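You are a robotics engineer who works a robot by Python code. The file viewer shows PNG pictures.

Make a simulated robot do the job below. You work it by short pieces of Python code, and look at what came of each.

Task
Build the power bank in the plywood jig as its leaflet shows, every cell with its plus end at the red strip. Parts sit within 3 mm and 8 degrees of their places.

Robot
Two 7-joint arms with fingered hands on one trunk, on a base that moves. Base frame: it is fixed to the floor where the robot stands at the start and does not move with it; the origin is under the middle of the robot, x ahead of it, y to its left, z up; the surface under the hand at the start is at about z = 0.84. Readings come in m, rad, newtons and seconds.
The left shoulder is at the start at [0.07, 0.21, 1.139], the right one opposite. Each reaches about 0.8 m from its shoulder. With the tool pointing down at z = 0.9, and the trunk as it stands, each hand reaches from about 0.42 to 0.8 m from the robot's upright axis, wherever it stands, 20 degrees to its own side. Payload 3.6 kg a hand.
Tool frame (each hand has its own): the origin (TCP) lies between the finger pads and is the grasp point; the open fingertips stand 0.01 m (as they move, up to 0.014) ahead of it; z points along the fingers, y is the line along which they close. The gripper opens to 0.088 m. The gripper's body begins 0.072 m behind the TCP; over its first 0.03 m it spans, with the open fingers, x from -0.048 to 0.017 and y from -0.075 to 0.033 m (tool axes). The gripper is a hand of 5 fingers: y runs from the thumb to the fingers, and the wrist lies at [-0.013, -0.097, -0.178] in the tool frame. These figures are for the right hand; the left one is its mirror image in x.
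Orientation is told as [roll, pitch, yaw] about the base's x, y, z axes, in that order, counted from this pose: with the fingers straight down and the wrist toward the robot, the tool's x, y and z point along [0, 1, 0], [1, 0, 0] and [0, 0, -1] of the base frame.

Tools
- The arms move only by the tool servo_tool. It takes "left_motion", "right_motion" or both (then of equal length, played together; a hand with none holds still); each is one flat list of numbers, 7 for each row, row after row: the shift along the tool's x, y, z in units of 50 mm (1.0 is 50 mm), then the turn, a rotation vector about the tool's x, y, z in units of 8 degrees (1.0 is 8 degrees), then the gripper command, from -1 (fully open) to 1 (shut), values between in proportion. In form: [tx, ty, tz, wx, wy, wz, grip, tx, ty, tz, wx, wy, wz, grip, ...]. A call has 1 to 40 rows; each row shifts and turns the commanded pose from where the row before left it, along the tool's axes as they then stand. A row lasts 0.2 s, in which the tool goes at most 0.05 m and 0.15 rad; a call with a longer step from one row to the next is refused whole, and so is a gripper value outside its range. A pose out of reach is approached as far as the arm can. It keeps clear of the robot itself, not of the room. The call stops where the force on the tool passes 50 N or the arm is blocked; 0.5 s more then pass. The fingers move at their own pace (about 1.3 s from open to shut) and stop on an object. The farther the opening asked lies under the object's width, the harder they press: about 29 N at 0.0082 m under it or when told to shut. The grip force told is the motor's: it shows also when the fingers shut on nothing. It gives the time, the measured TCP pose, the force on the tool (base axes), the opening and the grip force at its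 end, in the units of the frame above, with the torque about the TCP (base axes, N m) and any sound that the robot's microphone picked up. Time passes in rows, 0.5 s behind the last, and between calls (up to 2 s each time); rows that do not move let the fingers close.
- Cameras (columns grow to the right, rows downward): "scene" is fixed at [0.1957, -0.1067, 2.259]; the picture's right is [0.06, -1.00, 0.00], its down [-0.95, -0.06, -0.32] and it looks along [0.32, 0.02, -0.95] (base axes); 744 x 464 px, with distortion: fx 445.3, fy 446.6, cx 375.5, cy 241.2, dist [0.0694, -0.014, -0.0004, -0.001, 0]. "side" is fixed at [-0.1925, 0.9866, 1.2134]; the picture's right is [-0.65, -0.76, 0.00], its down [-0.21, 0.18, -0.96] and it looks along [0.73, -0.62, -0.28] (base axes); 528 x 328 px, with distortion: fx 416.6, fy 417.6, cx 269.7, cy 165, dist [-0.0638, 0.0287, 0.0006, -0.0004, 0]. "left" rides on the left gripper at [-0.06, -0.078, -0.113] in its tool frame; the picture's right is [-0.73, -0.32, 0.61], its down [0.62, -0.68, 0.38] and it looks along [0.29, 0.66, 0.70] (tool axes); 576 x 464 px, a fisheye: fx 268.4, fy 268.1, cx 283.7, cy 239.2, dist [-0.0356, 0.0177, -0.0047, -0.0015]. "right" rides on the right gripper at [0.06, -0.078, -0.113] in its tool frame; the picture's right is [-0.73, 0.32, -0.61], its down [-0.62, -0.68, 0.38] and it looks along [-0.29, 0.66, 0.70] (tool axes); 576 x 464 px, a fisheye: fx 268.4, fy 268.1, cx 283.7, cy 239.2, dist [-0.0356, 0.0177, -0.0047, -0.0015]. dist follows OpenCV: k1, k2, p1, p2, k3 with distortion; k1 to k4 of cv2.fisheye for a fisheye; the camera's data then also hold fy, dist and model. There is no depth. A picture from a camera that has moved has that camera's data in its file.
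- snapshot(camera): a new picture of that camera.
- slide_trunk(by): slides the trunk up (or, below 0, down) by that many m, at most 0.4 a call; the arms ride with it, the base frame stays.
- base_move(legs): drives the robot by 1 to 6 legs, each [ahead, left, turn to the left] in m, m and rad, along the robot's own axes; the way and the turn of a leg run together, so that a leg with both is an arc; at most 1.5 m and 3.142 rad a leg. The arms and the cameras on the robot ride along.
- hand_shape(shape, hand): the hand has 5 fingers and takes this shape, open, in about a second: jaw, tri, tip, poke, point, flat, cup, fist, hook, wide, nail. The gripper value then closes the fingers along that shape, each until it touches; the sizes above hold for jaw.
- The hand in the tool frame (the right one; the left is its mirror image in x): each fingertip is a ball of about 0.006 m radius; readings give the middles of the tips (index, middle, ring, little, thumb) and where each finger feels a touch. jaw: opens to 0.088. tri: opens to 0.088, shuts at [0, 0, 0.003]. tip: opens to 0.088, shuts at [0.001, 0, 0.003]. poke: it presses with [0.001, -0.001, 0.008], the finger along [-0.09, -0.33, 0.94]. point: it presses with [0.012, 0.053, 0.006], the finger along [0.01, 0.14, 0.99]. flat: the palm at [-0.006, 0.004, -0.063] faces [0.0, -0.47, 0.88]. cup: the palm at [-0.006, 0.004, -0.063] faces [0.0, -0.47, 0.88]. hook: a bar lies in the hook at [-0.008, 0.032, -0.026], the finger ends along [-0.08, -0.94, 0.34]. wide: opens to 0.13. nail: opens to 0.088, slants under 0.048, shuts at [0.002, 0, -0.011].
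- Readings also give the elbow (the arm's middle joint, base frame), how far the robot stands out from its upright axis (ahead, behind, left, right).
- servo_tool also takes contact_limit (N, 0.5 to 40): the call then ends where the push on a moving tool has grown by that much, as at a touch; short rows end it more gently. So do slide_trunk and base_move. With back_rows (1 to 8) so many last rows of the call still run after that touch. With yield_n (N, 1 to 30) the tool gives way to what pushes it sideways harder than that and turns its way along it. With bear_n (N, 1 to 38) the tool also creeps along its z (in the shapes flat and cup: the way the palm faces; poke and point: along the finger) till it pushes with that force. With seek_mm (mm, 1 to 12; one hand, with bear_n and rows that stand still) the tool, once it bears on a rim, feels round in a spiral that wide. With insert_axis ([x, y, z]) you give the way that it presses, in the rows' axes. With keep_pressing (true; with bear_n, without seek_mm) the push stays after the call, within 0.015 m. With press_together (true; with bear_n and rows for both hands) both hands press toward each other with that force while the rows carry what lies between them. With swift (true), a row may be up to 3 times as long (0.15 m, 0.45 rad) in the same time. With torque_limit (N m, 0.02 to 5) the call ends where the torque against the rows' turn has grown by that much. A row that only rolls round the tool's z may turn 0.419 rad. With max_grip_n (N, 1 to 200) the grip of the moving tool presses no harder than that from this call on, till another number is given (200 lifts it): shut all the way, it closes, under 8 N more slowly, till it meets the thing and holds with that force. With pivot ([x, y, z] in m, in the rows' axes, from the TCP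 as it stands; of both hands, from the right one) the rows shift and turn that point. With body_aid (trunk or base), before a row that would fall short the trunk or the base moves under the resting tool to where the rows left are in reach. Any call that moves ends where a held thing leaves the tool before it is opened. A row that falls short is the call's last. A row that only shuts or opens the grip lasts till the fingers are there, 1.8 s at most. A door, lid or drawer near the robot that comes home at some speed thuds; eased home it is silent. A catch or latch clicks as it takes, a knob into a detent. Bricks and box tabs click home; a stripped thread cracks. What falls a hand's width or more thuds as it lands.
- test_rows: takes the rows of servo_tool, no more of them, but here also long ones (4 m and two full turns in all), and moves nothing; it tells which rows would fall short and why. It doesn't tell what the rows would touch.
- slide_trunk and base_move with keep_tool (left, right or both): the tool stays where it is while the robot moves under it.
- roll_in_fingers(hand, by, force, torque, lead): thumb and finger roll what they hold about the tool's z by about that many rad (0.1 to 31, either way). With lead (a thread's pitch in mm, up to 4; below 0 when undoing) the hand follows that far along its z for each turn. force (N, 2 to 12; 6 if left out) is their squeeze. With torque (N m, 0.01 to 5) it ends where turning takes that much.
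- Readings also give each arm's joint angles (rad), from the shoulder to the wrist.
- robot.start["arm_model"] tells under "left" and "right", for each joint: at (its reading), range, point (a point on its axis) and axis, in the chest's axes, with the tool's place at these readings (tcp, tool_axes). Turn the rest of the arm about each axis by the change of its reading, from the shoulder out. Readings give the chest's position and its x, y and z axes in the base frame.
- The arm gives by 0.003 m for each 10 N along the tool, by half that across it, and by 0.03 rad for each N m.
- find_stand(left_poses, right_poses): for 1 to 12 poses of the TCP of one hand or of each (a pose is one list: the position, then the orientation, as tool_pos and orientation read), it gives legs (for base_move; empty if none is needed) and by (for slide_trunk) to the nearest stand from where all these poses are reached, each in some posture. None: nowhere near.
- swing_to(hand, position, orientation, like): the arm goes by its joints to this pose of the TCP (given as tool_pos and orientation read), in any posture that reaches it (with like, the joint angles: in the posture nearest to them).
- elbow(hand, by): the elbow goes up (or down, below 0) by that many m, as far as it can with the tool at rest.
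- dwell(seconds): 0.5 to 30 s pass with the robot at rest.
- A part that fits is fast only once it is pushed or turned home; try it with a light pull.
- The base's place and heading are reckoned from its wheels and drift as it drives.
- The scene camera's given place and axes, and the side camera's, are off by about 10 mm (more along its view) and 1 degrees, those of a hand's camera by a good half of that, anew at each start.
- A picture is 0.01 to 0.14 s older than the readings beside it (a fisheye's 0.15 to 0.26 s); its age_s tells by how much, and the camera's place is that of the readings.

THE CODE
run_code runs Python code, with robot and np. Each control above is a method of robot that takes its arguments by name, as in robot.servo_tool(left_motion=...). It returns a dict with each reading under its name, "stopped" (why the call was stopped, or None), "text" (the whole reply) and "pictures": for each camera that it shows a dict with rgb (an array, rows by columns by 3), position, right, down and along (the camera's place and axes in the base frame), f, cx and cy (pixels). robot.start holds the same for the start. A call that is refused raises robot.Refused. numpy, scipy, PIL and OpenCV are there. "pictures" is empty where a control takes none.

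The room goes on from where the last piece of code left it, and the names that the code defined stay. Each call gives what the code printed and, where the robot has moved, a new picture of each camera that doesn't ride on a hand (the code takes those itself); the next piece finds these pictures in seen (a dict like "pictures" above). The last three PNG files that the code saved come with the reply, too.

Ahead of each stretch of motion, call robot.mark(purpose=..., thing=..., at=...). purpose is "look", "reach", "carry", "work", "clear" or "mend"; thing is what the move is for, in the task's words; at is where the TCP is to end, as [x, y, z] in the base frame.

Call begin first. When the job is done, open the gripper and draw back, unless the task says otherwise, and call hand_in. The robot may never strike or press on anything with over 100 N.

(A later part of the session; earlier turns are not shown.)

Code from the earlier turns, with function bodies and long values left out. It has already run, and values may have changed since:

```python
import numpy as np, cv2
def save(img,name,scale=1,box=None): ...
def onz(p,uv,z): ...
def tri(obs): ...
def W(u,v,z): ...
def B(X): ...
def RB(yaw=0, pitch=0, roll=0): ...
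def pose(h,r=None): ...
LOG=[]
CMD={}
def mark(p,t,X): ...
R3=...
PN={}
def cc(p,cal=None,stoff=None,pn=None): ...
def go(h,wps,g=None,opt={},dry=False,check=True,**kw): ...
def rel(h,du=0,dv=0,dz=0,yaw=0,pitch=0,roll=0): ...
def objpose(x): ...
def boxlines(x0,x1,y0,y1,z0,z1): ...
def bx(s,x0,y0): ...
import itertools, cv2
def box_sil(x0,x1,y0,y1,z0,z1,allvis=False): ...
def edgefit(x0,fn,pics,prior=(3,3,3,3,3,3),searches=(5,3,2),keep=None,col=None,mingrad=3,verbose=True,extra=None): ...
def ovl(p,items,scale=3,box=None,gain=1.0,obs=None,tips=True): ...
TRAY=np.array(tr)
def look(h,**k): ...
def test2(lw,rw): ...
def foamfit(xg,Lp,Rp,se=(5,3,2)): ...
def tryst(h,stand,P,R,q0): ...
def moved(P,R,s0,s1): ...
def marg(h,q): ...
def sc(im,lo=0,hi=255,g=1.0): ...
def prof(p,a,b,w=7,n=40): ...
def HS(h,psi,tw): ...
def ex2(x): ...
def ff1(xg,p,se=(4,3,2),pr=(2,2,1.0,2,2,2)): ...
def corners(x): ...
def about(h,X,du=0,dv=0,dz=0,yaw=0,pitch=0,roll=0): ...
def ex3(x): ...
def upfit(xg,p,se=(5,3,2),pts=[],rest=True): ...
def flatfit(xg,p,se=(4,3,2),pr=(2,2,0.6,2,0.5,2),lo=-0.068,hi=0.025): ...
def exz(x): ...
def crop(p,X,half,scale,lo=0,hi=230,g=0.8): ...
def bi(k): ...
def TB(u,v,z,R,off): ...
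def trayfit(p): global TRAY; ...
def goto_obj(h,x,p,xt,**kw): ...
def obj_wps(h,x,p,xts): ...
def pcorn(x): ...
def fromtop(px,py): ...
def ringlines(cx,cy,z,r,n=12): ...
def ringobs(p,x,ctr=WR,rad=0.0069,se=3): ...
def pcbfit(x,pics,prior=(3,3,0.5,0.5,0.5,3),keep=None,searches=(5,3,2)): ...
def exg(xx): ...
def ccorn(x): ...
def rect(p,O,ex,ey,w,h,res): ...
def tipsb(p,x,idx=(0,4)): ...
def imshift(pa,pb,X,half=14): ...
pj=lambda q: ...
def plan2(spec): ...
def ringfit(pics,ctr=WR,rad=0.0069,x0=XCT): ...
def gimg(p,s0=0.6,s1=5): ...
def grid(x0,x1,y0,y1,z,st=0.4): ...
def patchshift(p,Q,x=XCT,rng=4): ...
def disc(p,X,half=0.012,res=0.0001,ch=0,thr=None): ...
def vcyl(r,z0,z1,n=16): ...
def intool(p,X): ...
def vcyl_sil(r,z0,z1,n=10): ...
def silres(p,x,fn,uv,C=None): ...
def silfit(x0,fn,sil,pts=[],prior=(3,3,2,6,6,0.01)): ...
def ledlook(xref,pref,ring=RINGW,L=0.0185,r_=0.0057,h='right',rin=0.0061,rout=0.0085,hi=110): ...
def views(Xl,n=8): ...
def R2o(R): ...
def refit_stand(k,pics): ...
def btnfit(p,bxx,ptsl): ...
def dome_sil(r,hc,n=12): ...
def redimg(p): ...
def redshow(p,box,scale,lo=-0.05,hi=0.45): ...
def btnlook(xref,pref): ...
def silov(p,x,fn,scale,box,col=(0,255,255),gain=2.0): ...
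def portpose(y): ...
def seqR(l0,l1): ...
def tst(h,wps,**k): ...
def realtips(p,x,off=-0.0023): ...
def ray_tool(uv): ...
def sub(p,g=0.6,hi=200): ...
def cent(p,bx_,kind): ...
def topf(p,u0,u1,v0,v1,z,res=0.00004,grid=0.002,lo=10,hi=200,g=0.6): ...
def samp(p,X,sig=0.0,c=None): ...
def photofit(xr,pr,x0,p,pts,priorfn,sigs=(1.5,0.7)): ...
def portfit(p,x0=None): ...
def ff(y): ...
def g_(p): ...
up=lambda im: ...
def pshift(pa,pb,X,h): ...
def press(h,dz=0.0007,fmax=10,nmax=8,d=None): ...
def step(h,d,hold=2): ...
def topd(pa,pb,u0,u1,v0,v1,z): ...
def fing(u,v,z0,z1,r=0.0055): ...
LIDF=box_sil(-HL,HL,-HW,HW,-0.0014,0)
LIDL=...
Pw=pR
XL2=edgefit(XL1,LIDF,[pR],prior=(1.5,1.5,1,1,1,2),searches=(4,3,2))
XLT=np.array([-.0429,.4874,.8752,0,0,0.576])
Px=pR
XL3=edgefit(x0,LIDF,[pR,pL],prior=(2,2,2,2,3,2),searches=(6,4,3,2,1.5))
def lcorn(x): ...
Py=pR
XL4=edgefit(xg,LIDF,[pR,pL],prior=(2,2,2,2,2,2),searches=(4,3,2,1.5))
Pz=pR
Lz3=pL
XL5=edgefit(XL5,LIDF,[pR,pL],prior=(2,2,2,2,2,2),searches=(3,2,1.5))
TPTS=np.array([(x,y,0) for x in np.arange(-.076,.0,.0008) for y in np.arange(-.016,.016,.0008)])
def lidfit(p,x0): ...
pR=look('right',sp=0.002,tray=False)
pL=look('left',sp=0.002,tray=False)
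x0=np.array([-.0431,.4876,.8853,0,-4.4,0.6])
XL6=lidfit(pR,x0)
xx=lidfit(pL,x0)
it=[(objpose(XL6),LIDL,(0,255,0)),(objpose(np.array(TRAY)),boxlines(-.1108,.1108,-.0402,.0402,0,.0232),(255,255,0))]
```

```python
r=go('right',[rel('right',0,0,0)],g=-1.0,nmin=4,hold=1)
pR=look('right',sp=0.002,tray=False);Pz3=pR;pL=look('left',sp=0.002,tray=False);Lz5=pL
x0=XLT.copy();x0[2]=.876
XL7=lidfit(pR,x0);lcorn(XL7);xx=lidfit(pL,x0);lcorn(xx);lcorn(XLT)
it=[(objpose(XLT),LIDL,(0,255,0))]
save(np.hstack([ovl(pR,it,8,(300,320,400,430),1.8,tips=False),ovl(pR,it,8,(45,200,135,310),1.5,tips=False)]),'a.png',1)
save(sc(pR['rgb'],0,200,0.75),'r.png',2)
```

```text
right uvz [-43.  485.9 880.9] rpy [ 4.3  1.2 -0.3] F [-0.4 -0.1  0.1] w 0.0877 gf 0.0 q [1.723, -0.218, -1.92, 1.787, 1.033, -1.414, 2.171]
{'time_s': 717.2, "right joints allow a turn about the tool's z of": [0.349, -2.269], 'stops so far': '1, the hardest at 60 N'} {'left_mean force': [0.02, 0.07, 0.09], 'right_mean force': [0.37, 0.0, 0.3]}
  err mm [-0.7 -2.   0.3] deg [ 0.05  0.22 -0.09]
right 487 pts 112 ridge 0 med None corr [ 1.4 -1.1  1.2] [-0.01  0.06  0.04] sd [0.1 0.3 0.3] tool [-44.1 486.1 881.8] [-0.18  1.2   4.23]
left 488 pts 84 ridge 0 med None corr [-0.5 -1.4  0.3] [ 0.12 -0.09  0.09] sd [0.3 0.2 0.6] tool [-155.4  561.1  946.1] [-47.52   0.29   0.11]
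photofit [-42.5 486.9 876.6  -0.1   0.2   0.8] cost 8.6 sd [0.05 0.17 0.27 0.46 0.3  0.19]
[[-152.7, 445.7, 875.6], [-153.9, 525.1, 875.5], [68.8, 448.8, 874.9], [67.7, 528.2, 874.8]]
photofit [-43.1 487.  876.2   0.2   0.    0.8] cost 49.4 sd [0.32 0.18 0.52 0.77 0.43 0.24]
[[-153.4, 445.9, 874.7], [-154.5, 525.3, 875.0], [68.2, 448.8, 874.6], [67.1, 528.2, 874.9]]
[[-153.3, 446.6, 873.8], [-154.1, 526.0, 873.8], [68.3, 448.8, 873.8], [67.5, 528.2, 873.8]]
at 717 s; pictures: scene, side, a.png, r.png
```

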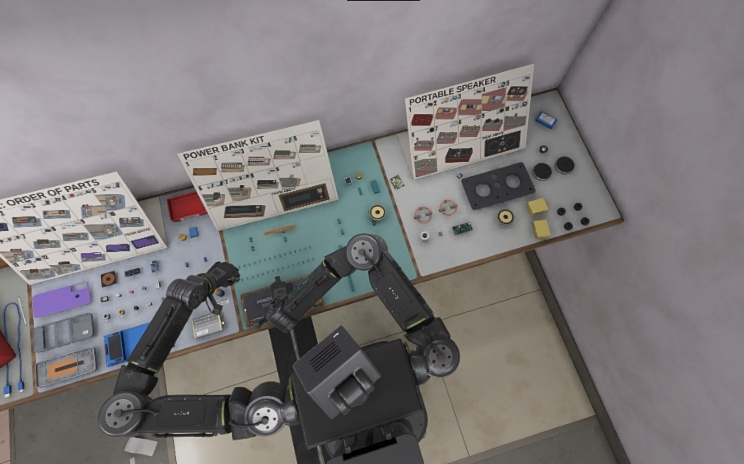

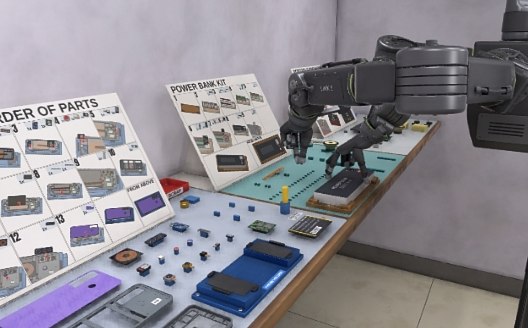

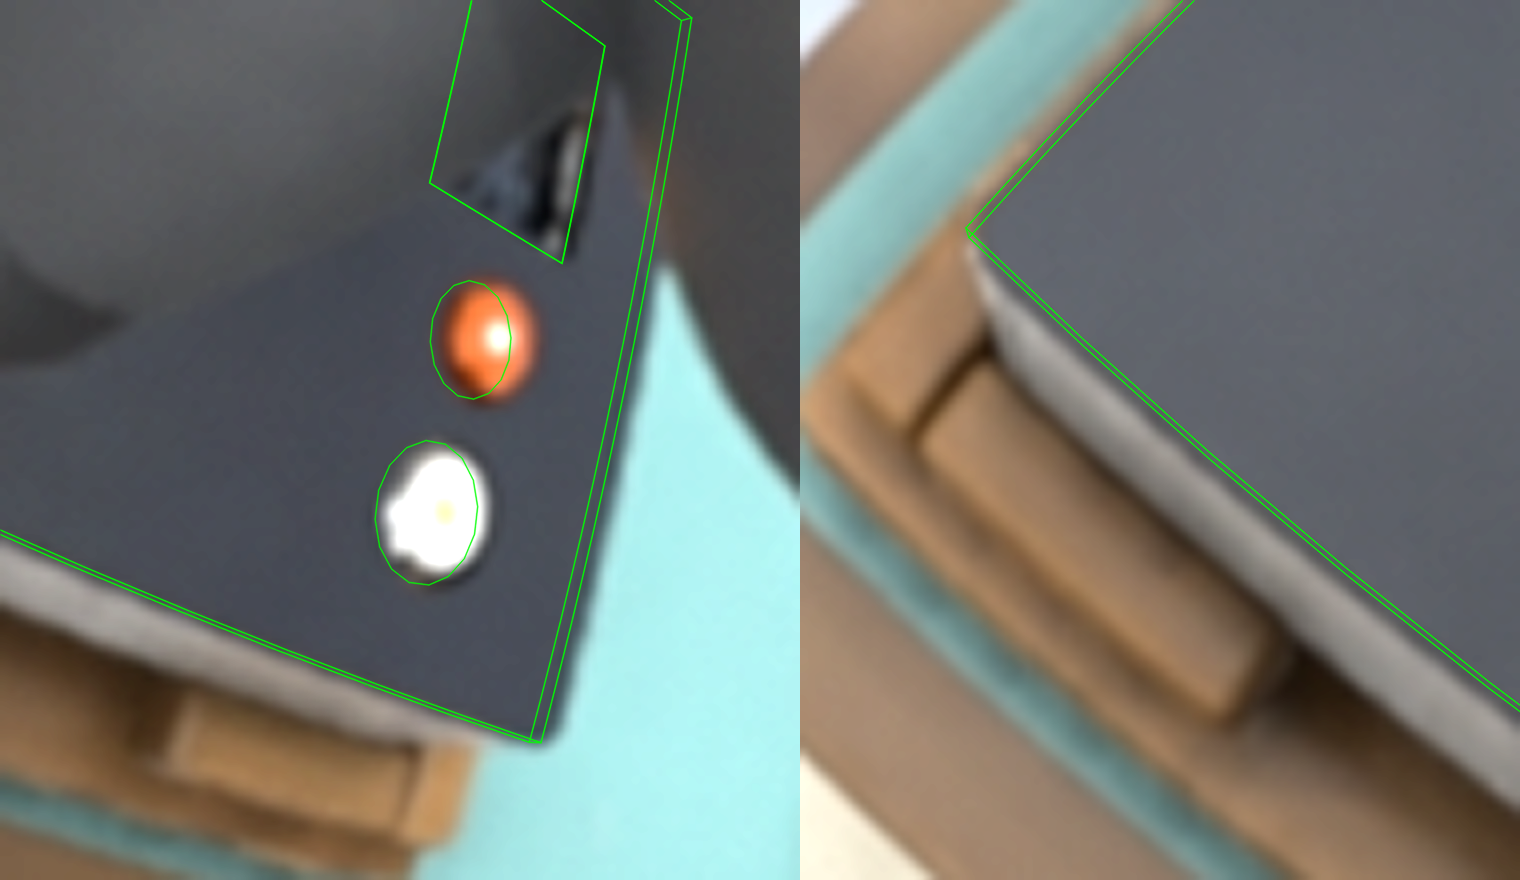

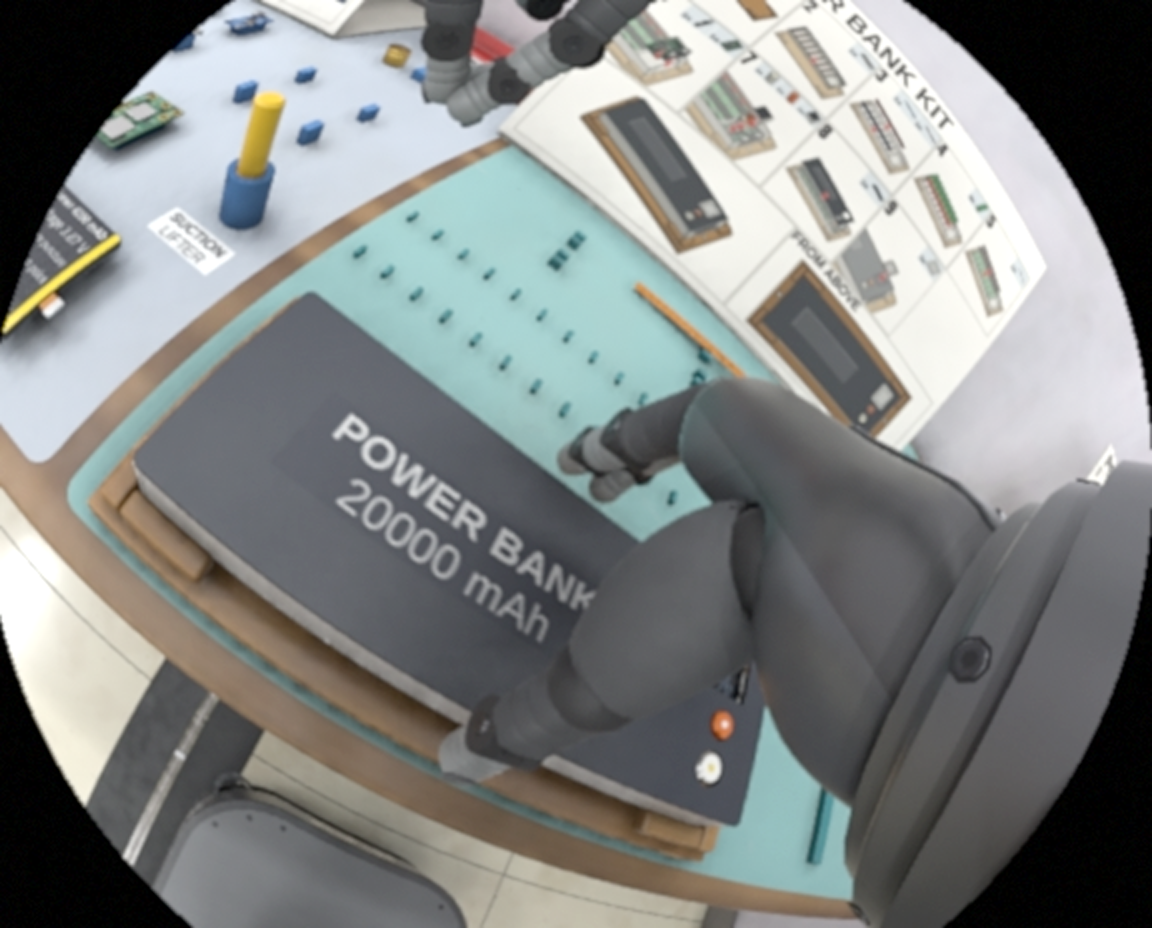

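```python
CMD['right']=pose('right')
mark('work','lid',W(-.043,.4875,.885))
r=go('right',[rel('right',0,0,0.014),(W(-.0435,.4885,.895),RB(0,0,1))],g=1.0,gspan=(0.55,1),step=0.007,blend=0.002,hold=2,opt=dict(max_grip_n=5))
r=go('right',[rel('right',0,0,-0.013)],step=0.0015,opt=dict(contact_limit=2))
if not r.get('heard'): r=press('right',0.001,14,8)
```

```text
right uvz [-43.5 489.3 894. ] rpy [ 0.8 -0.1  0.1] F [ 0.5 -0.1 -0.3] w 0.0456 gf 0.2 q [1.803, -0.26, -1.932, 1.761, 1.115, -1.408, 2.14]
{'time_s': 719.1, "right joints allow a turn about the tool's z of": [0.175, -1.396], 'stops so far': '1, the hardest at 60 N'} {'left_mean force': [-0.11, -0.07, -0.28], 'right_mean force': [0.11, 0.28, -0.15]}
  err mm [ 0.   0.8 -1. ] deg [ 0.11 -0.2   0.05]
STOPPED stopped in row 9 (right hand): the force on the tool changed by as much as was asked; the commanded pose now lies on the row's line, as far along as the tool got
right uvz [-43.7 489.8 884.9] rpy [0.8 0.  0.1] F [-0.7 -0.3  0.2] w 0.0001 gf 5.0 q [1.782, -0.269, -1.95, 1.747, 1.096, -1.403, 2.143]
{'time_s': 721.5, "right joints allow a turn about the tool's z of": [0.175, -1.396], 'heard': 'snap', 'stops so far': '1, the hardest at 60 N', 'stopped in row 9 (right hand)': "the force on the tool changed by as much as was asked; the commanded pose now lies on the row's line, as far along as the tool got"} {}
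  err mm [-0.2  1.3  2.9] deg [ 0.   -0.2   0.05]
at 721 s; pictures: scene, side
```

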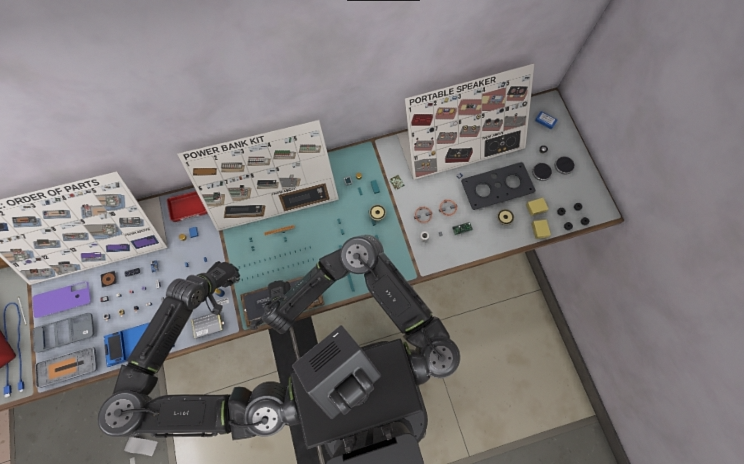

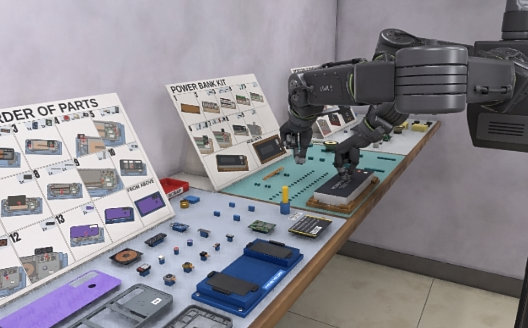

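```python
pR=look('right',sp=0.002,tray=False);Pz4=pR;pL=look('left',sp=0.002,tray=False);Lz6=pL
XL8=lidfit(pR,XL7);lcorn(XL8);xx=lidfit(pL,XL7);lcorn(xx)
Xw=W(.271,.828,.848);vs=views(Xw,40);print(vs[:16])
ims=[]
seenpos=[]
for v_ in vs:
    pos=np.array(v_[4])
    if any(np.linalg.norm(pos-s_)<25 for s_ in seenpos):continue
    seenpos.append(pos);p=LOG[v_[1]];h=int(32/v_[0]);im,b_=crop(p,Xw,h,1,0,200,0.7)
    im=cv2.resize(im,(420,420),interpolation=cv2.INTER_CUBIC).copy();cv2.putText(im,'%d %s'%(v_[1],v_[4]),(4,16),0,0.5,(255,255,0),1);ims.append(im)
    if len(ims)==8:break
while len(ims)<8: ims.append(np.zeros((420,420,3),np.uint8))
save(np.vstack([np.hstack(ims[:4]),np.hstack(ims[4:])]),'a.png',1)
save(sc(R3['rgb'],0,230,1.0)[95:200,225:350],'b.png',8)
```

```text
right 489 pts 110 ridge 0 med None corr [ 1.5 -0.3 -1. ] [ 0.04  0.13 -0.03] sd [0.1 0.3 0.4] tool [-45.7 489.4 886.2] [0.32 0.01 0.98]
left 490 pts 84 ridge 0 med None corr [-0.7 -1.3  0.4] [ 0.12 -0.11  0.11] sd [0.3 0.2 0.6] tool [-155.5  561.1  946. ] [-47.51   0.3    0.09]
photofit [-42.2 487.5 876.6  -0.1   0.2   0.8] cost 44.4 sd [0.07 0.28 0.41 0.57 0.38 0.25]
[[-152.4, 446.2, 875.6], [-153.5, 525.6, 875.5], [69.2, 449.3, 874.8], [68.1, 528.7, 874.7]]
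photofit [-43.  487.3 876.7   0.1   0.2   0.7] cost 70.5 sd [0.35 0.27 0.57 0.85 0.45 0.34]
[[-153.3, 446.4, 875.6], [-154.2, 525.8, 875.7], [68.3, 448.9, 874.8], [67.3, 528.3, 874.9]]
[(0.49, 15, 'right', [46.0, 297.0], [34.0, -0.0, 126.0]), (0.49, 16, 'right', [46.0, 297.0], [35.0, -0.0, 126.0]), (0.6, 14, 'right', [59.0, 303.0], [35.0, -4.0, 157.0]), (0.7, 373, 'right', [301.0, 260.0], [-74.0, -116.0, 129.0]), (0.71, 372, 'right', [300.0, 261.0], [-74.0, -116.0, 130.0]), (0.72, 17, 'right', [98.0, 271.0], [33.0, -41.0, 186.0]), (0.74, 371, 'right', [288.0, 264.0], [-73.0, -117.0, 143.0]), (0.81, 318, 'right', [341.0, 274.0], [114.0, -133.0, 129.0]), (0.81, 319, 'right', [342.0, 273.0], [115.0, -133.0, 129.0]), (0.86, 317, 'right', [326.0, 282.0], [115.0, -134.0, 148.0]), (0.87, 370, 'right', [267.0, 255.0], [-65.0, -138.0, 175.0]), (0.89, 13, 'right', [140.0, 238.0], [-4.0, -99.0, 218.0]), (0.94, 266, 'right', [306.0, 288.0], [121.0, -134.0, 178.0]), (0.94, 316, 'right', [305.0, 288.0], [120.0, -135.0, 178.0]), (1.09, 79, 'right', [369.0, 224.0], [-173.0, -198.0, 132.0]), (1.09, 80, 'right', [370.0, 221.0], [-171.0, -199.0, 129.0])]
at 721 s; pictures: a.png, b.png
```

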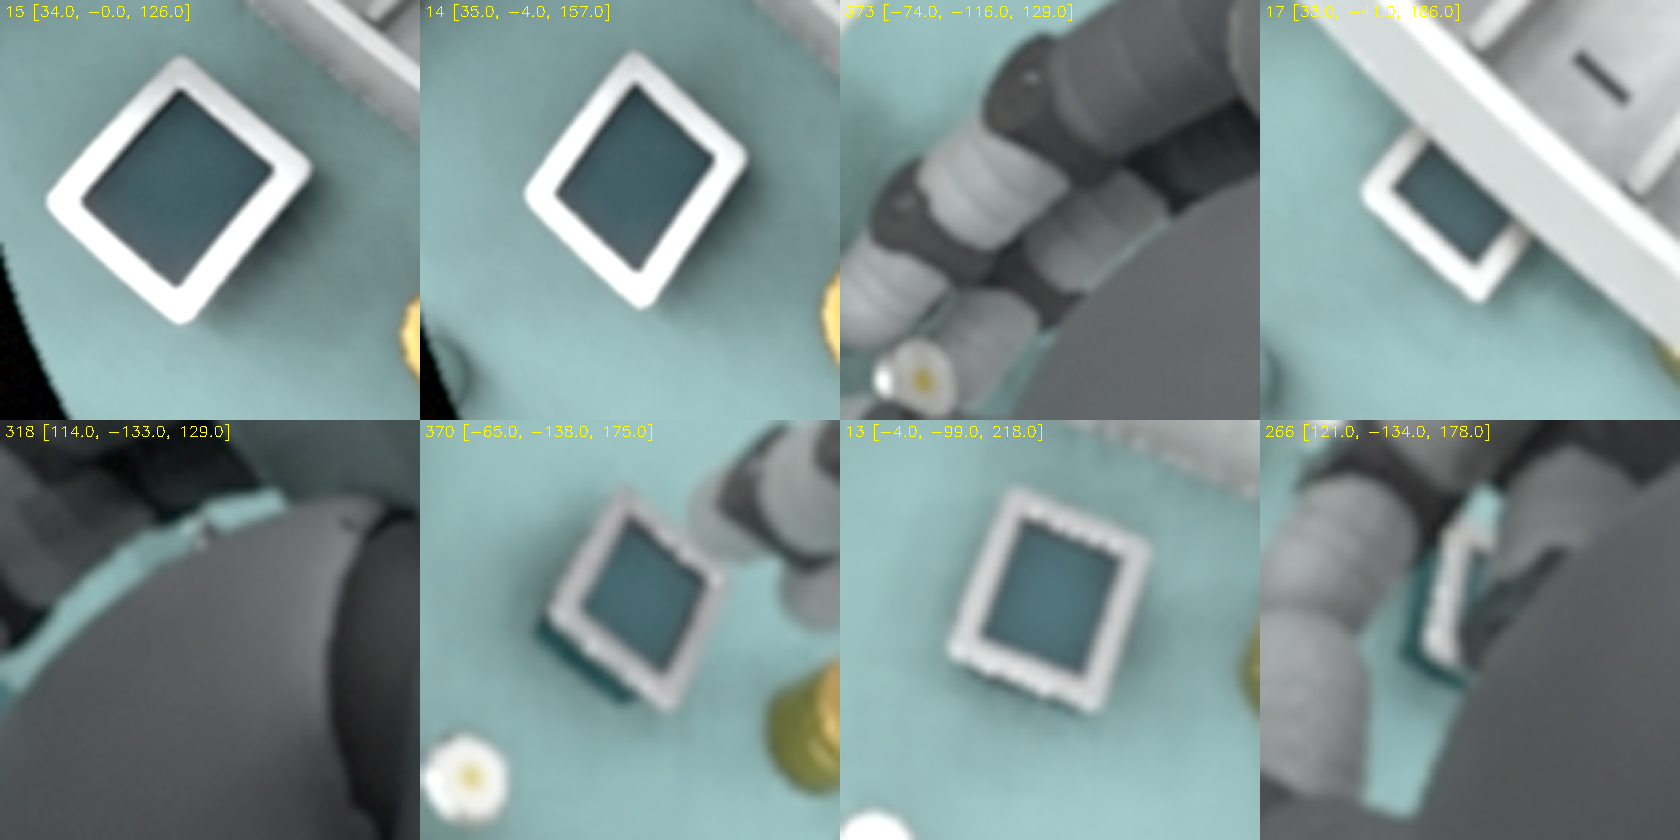

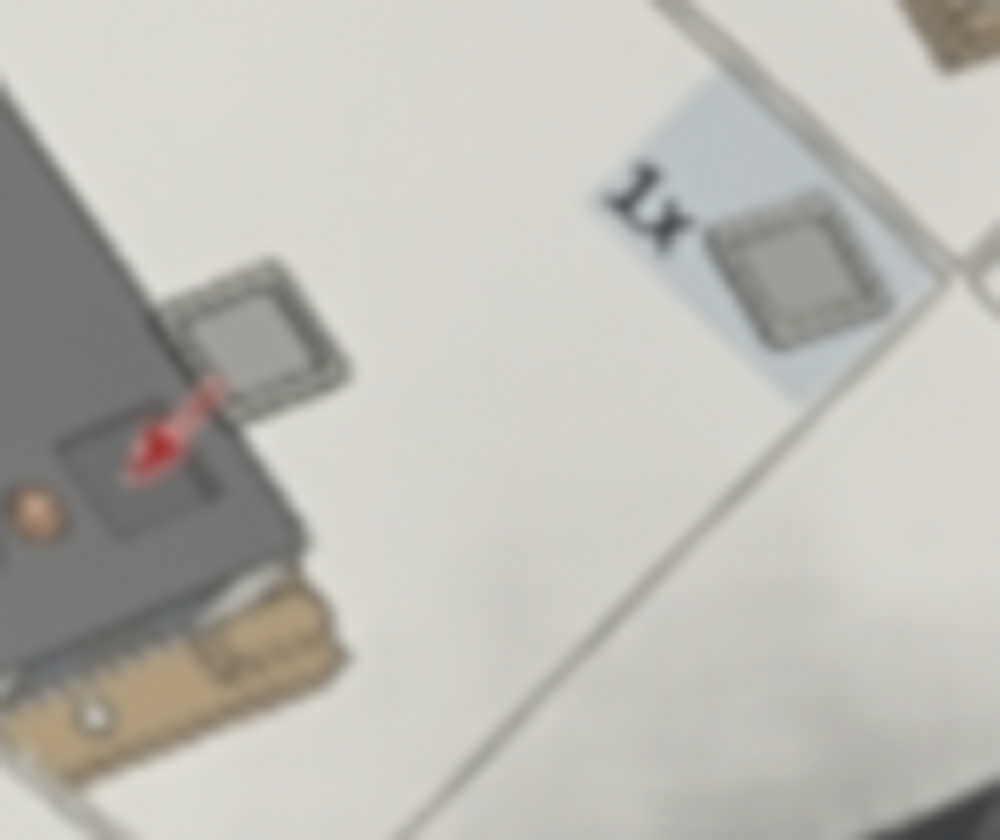

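```python
for v_ in views(W(0.271,0.828,0.849),16): print(v_)
```

```text
(0.48, 15, 'right', [45.0, 297.0], [34.0, -0.0, 125.0])
(0.48, 16, 'right', [46.0, 296.0], [35.0, -0.0, 125.0])
(0.6, 14, 'right', [59.0, 302.0], [35.0, -4.0, 156.0])
(0.7, 372, 'right', [301.0, 260.0], [-74.0, -116.0, 129.0])
(0.7, 373, 'right', [302.0, 259.0], [-74.0, -116.0, 128.0])
(0.72, 17, 'right', [98.0, 271.0], [33.0, -41.0, 185.0])
(0.74, 371, 'right', [289.0, 264.0], [-73.0, -117.0, 142.0])
(0.81, 318, 'right', [342.0, 274.0], [114.0, -133.0, 128.0])
(0.81, 319, 'right', [343.0, 273.0], [115.0, -133.0, 128.0])
(0.86, 317, 'right', [327.0, 281.0], [115.0, -134.0, 147.0])
(0.86, 370, 'right', [267.0, 254.0], [-65.0, -138.0, 174.0])
(0.89, 13, 'right', [140.0, 238.0], [-4.0, -99.0, 217.0])
(0.94, 266, 'right', [306.0, 287.0], [121.0, -134.0, 177.0])
(0.94, 316, 'right', [305.0, 288.0], [120.0, -135.0, 177.0])
(1.09, 79, 'right', [369.0, 224.0], [-173.0, -198.0, 131.0])
(1.09, 80, 'right', [371.0, 221.0], [-171.0, -199.0, 128.0])
at 721 s; pictures: none, as the robot has not moved
```

```python
XWN=W(0.271,0.828,0.849)
ids=[15,14,372,318,17,13]
ims=[]
for i in ids:
    im,box=crop(LOG[i],XWN,44,5,lo=10,hi=240,g=0.9)
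    c=np.zeros((440,440,3),np.uint8);c[:im.shape[0],:im.shape[1]]=im[:440,:440]
    cv2.putText(c,str(i)+' '+str(tuple(int(b) for b in box)),(5,15),0,0.5,(255,255,0),1)
    ims.append(c)
save(np.vstack([np.hstack(ims[:3]),np.hstack(ims[3:])]),'a.png')
save(LOG[372]['rgb'],'b.png',2)
```

```text
at 721 s; pictures: a.png, b.png
```

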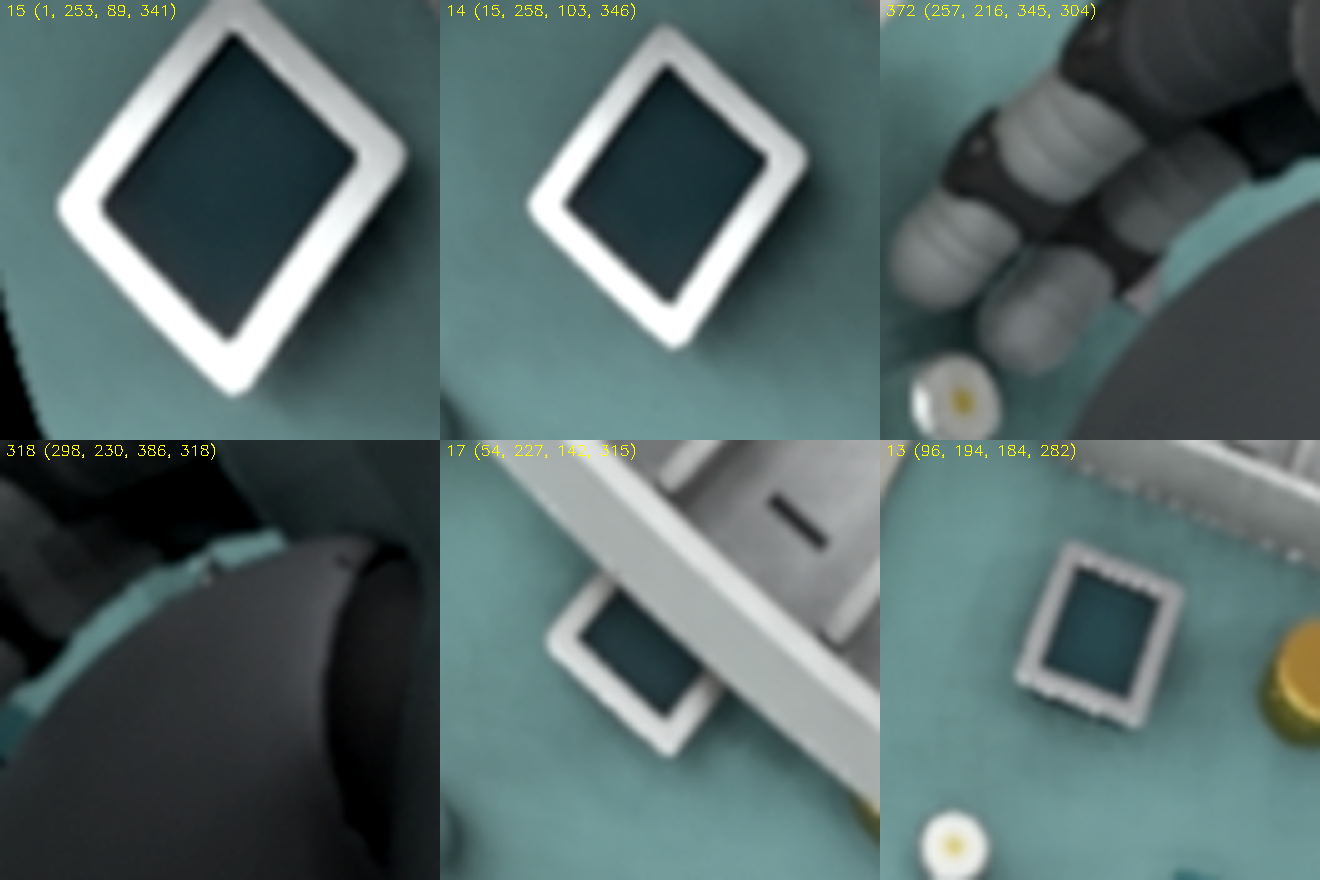

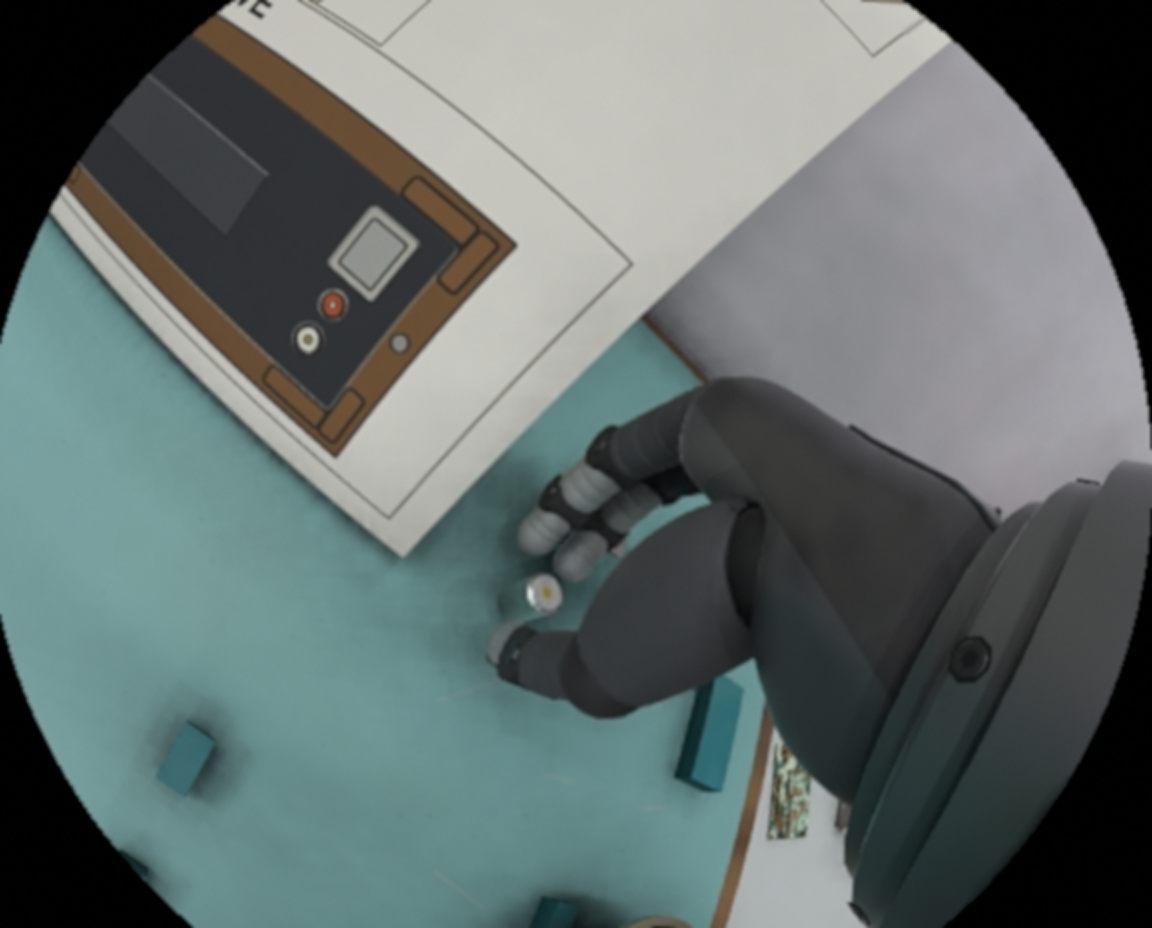

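```python
vs=views(XWN,60)
print([(v_[1],v_[0]) for v_ in vs])
ids=[v_[1] for v_ in vs if v_[1] not in (15,16,14,372,373,17,371,318,319,317,13)][:24]
ims=[]
for i in ids:
    im,box=crop(LOG[i],XWN,22,5,lo=10,hi=240,g=0.9)
    c=np.zeros((220,220,3),np.uint8);c[:im.shape[0],:im.shape[1]]=im[:220,:220]
    cv2.putText(c,str(i),(5,15),0,0.5,(255,255,0),1)
    ims.append(c)
save(np.vstack([np.hstack(ims[k:k+6]) for k in range(0,24,6)]),'a.png')
```

```text
[(15, 0.48), (16, 0.48), (14, 0.6), (372, 0.7), (373, 0.7), (17, 0.72), (371, 0.74), (318, 0.81), (319, 0.81), (317, 0.86), (370, 0.86), (13, 0.89), (266, 0.94), (316, 0.94), (79, 1.09), (80, 1.09), (5, 1.19), (216, 1.19), (475, 1.32), (476, 1.32), (474, 1.33), (59, 1.4), (444, 1.48), (447, 1.48), (451, 1.48), (453, 1.48), (456, 1.48), (458, 1.48), (459, 1.48), (460, 1.48), (462, 1.48), (464, 1.48), (38, 1.56), (41, 1.56), (44, 1.56), (46, 1.56), (49, 1.56), (51, 1.56), (53, 1.56), (55, 1.56), (57, 1.56), (60, 1.56), (65, 1.56), (67, 1.56), (69, 1.56), (71, 1.56), (73, 1.56), (75, 1.56), (77, 1.56), (33, 1.57), (396, 1.59), (398, 1.59), (399, 1.59), (405, 1.59), (408, 1.59), (409, 1.59), (411, 1.59), (413, 1.59), (415, 1.59), (418, 1.59)]
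at 721 s; pictures: a.png
```

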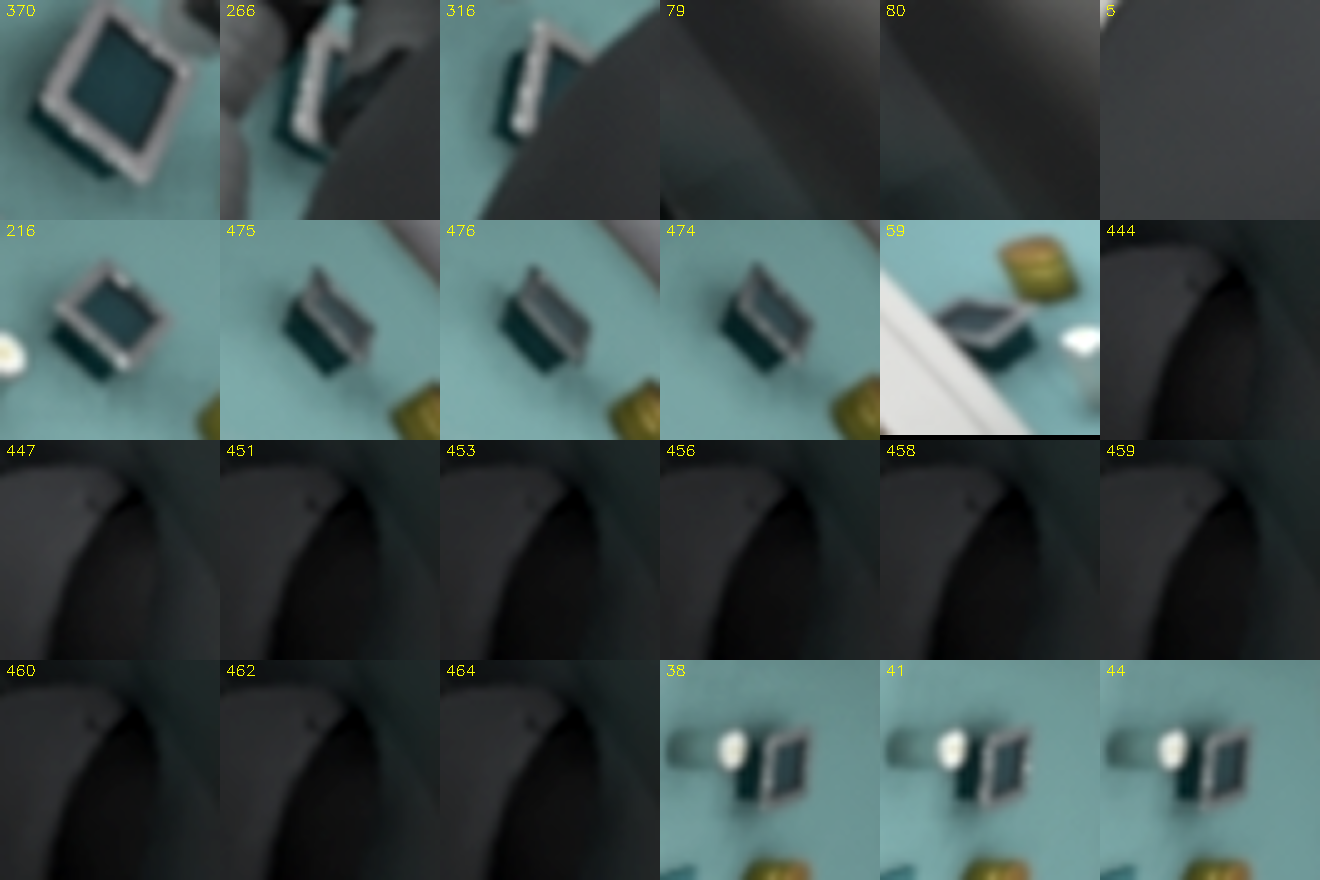

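```python
ids=[15,14,13,370,216,474]
ims=[];BOX={}
for i in ids:
    half=44 if i in(15,14) else 22
    im,box=crop(LOG[i],XWN,half,440/(2*half),lo=10,hi=240,g=0.9);BOX[i]=(box,440/(2*half))
    c=np.zeros((440,440,3),np.uint8);c[:im.shape[0],:im.shape[1]]=im[:440,:440]
    cv2.putText(c,str(i)+' '+str(tuple(int(b) for b in box)),(5,15),0,0.5,(255,255,0),1)
    ims.append(c)
save(np.vstack([np.hstack(ims[:3]),np.hstack(ims[3:])]),'a.png')
for i in ids: print(i,LOG[i]['stand'],i in PN)
```

```text
15 1 False
14 1 True
13 1 True
370 4 True
216 4 True
474 7 True
at 721 s; pictures: a.png
```

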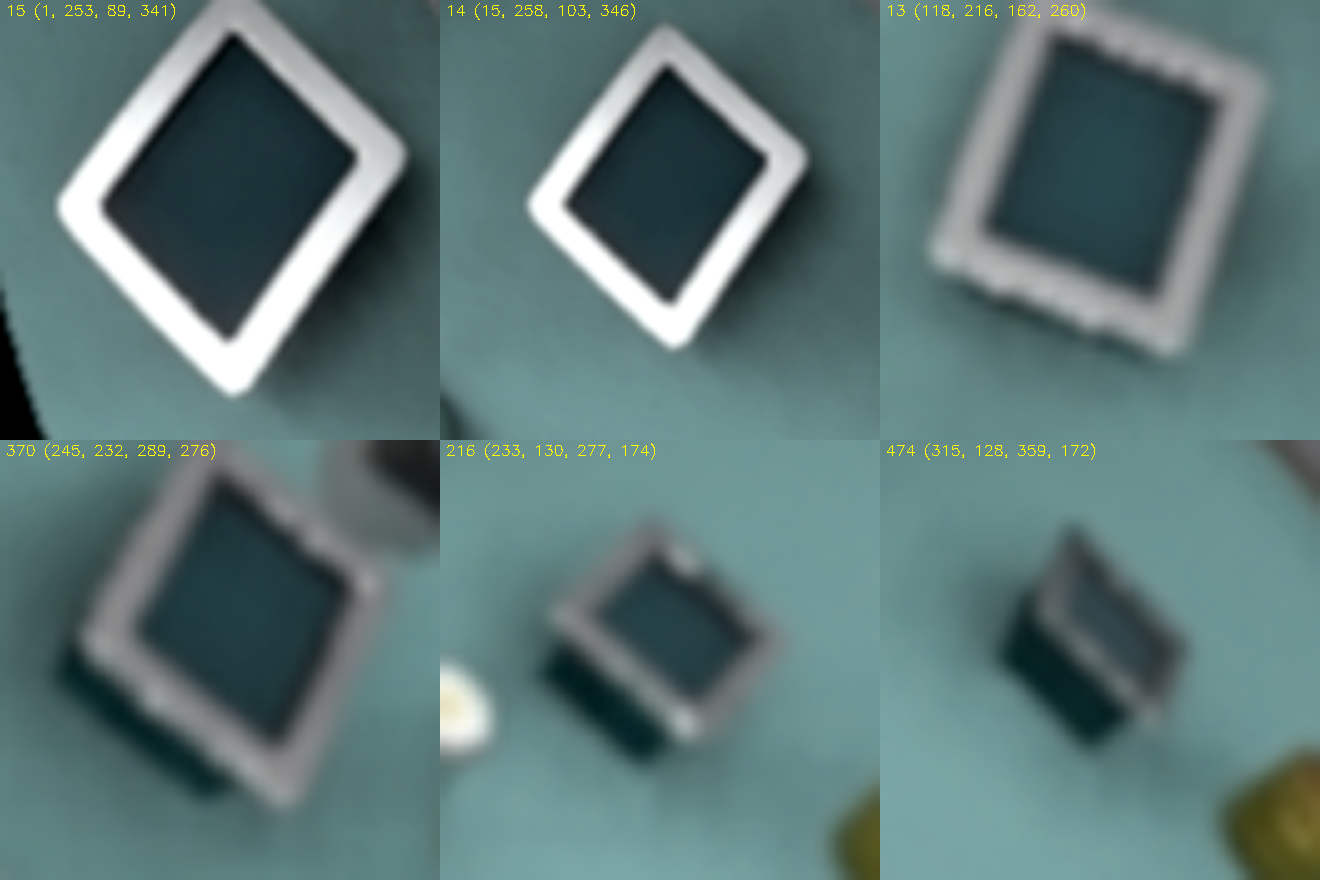

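```python
def winsil(a,b,t,ia,ib,inner=True):
    f=box_sil(-a,a,-b,b,-t,0)
    def fn(c):
        E=f(c)
        if inner:
            q=[(-ia,-ib),(ia,-ib),(ia,ib),(-ia,ib)]
            E=E+[(np.array([*q[k],0.]),np.array([*q[(k+1)%4],0.])) for k in range(4)]
        return E
    return fn
# rough start from the centres
cen={15:bx(5,1,253)(231,186),14:bx(5,15,258)(228,184),13:bx(10,118,216)(225,170),370:bx(10,245,232)(238,176),216:bx(10,233,130)(230,192),474:bx(10,315,128)(236,188)}
X,res=tri([(cc(LOG[i]),cen[i]) for i in cen]);print(B(X)*1000,res)
ims=[]
for i in (15,14,13,370):
    c=cc(LOG[i]);Xc=B(onz(c,cen[i],B(X)[2]))
    ims.append(topf(LOG[i],0.250,0.294,0.808,0.852,B(X)[2],res=0.0001,grid=0.005,lo=10,hi=250,g=0.9))
save(np.hstack(ims[:3]),'a.png')
```

```text
[269.33981037 831.36715591 851.49853253] [array([-0.6, -2.7]), array([-0.9,  0.3]), array([0.1, 0.1]), array([0.6, 0.2]), array([0.5, 0.3]), array([-0.4,  0.3])]
at 721 s; pictures: a.png
```

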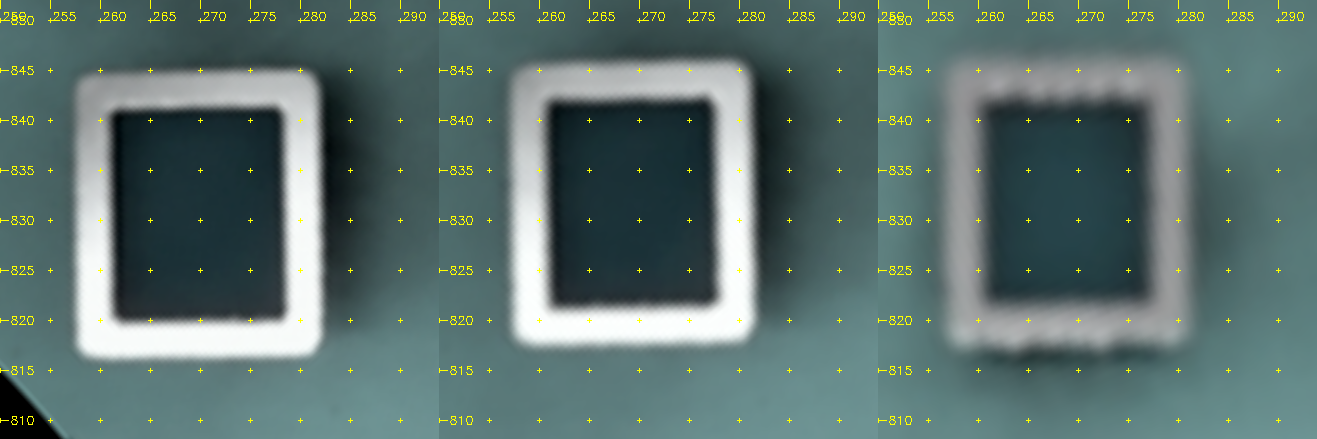

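```python
ims=[]
for i in (474,475,476,59,38,41,316,266):
    half=14 if i not in(316,266) else 20
    im,box=crop(LOG[i],W(0.2693,0.8316,0.848),half,330/(2*half),lo=0,hi=200,g=0.6)
    c=np.zeros((330,330,3),np.uint8);c[:im.shape[0],:im.shape[1]]=im[:330,:330]
    cv2.putText(c,str(i),(5,15),0,0.5,(255,255,0),1);ims.append(c)
save(np.vstack([np.hstack(ims[:4]),np.hstack(ims[4:])]),'a.png')
save(LOG[474]['rgb'],'b.png',2)
save(LOG[370]['rgb'],'c.png',2)
```

```text
at 721 s; pictures: a.png, b.png, c.png
```

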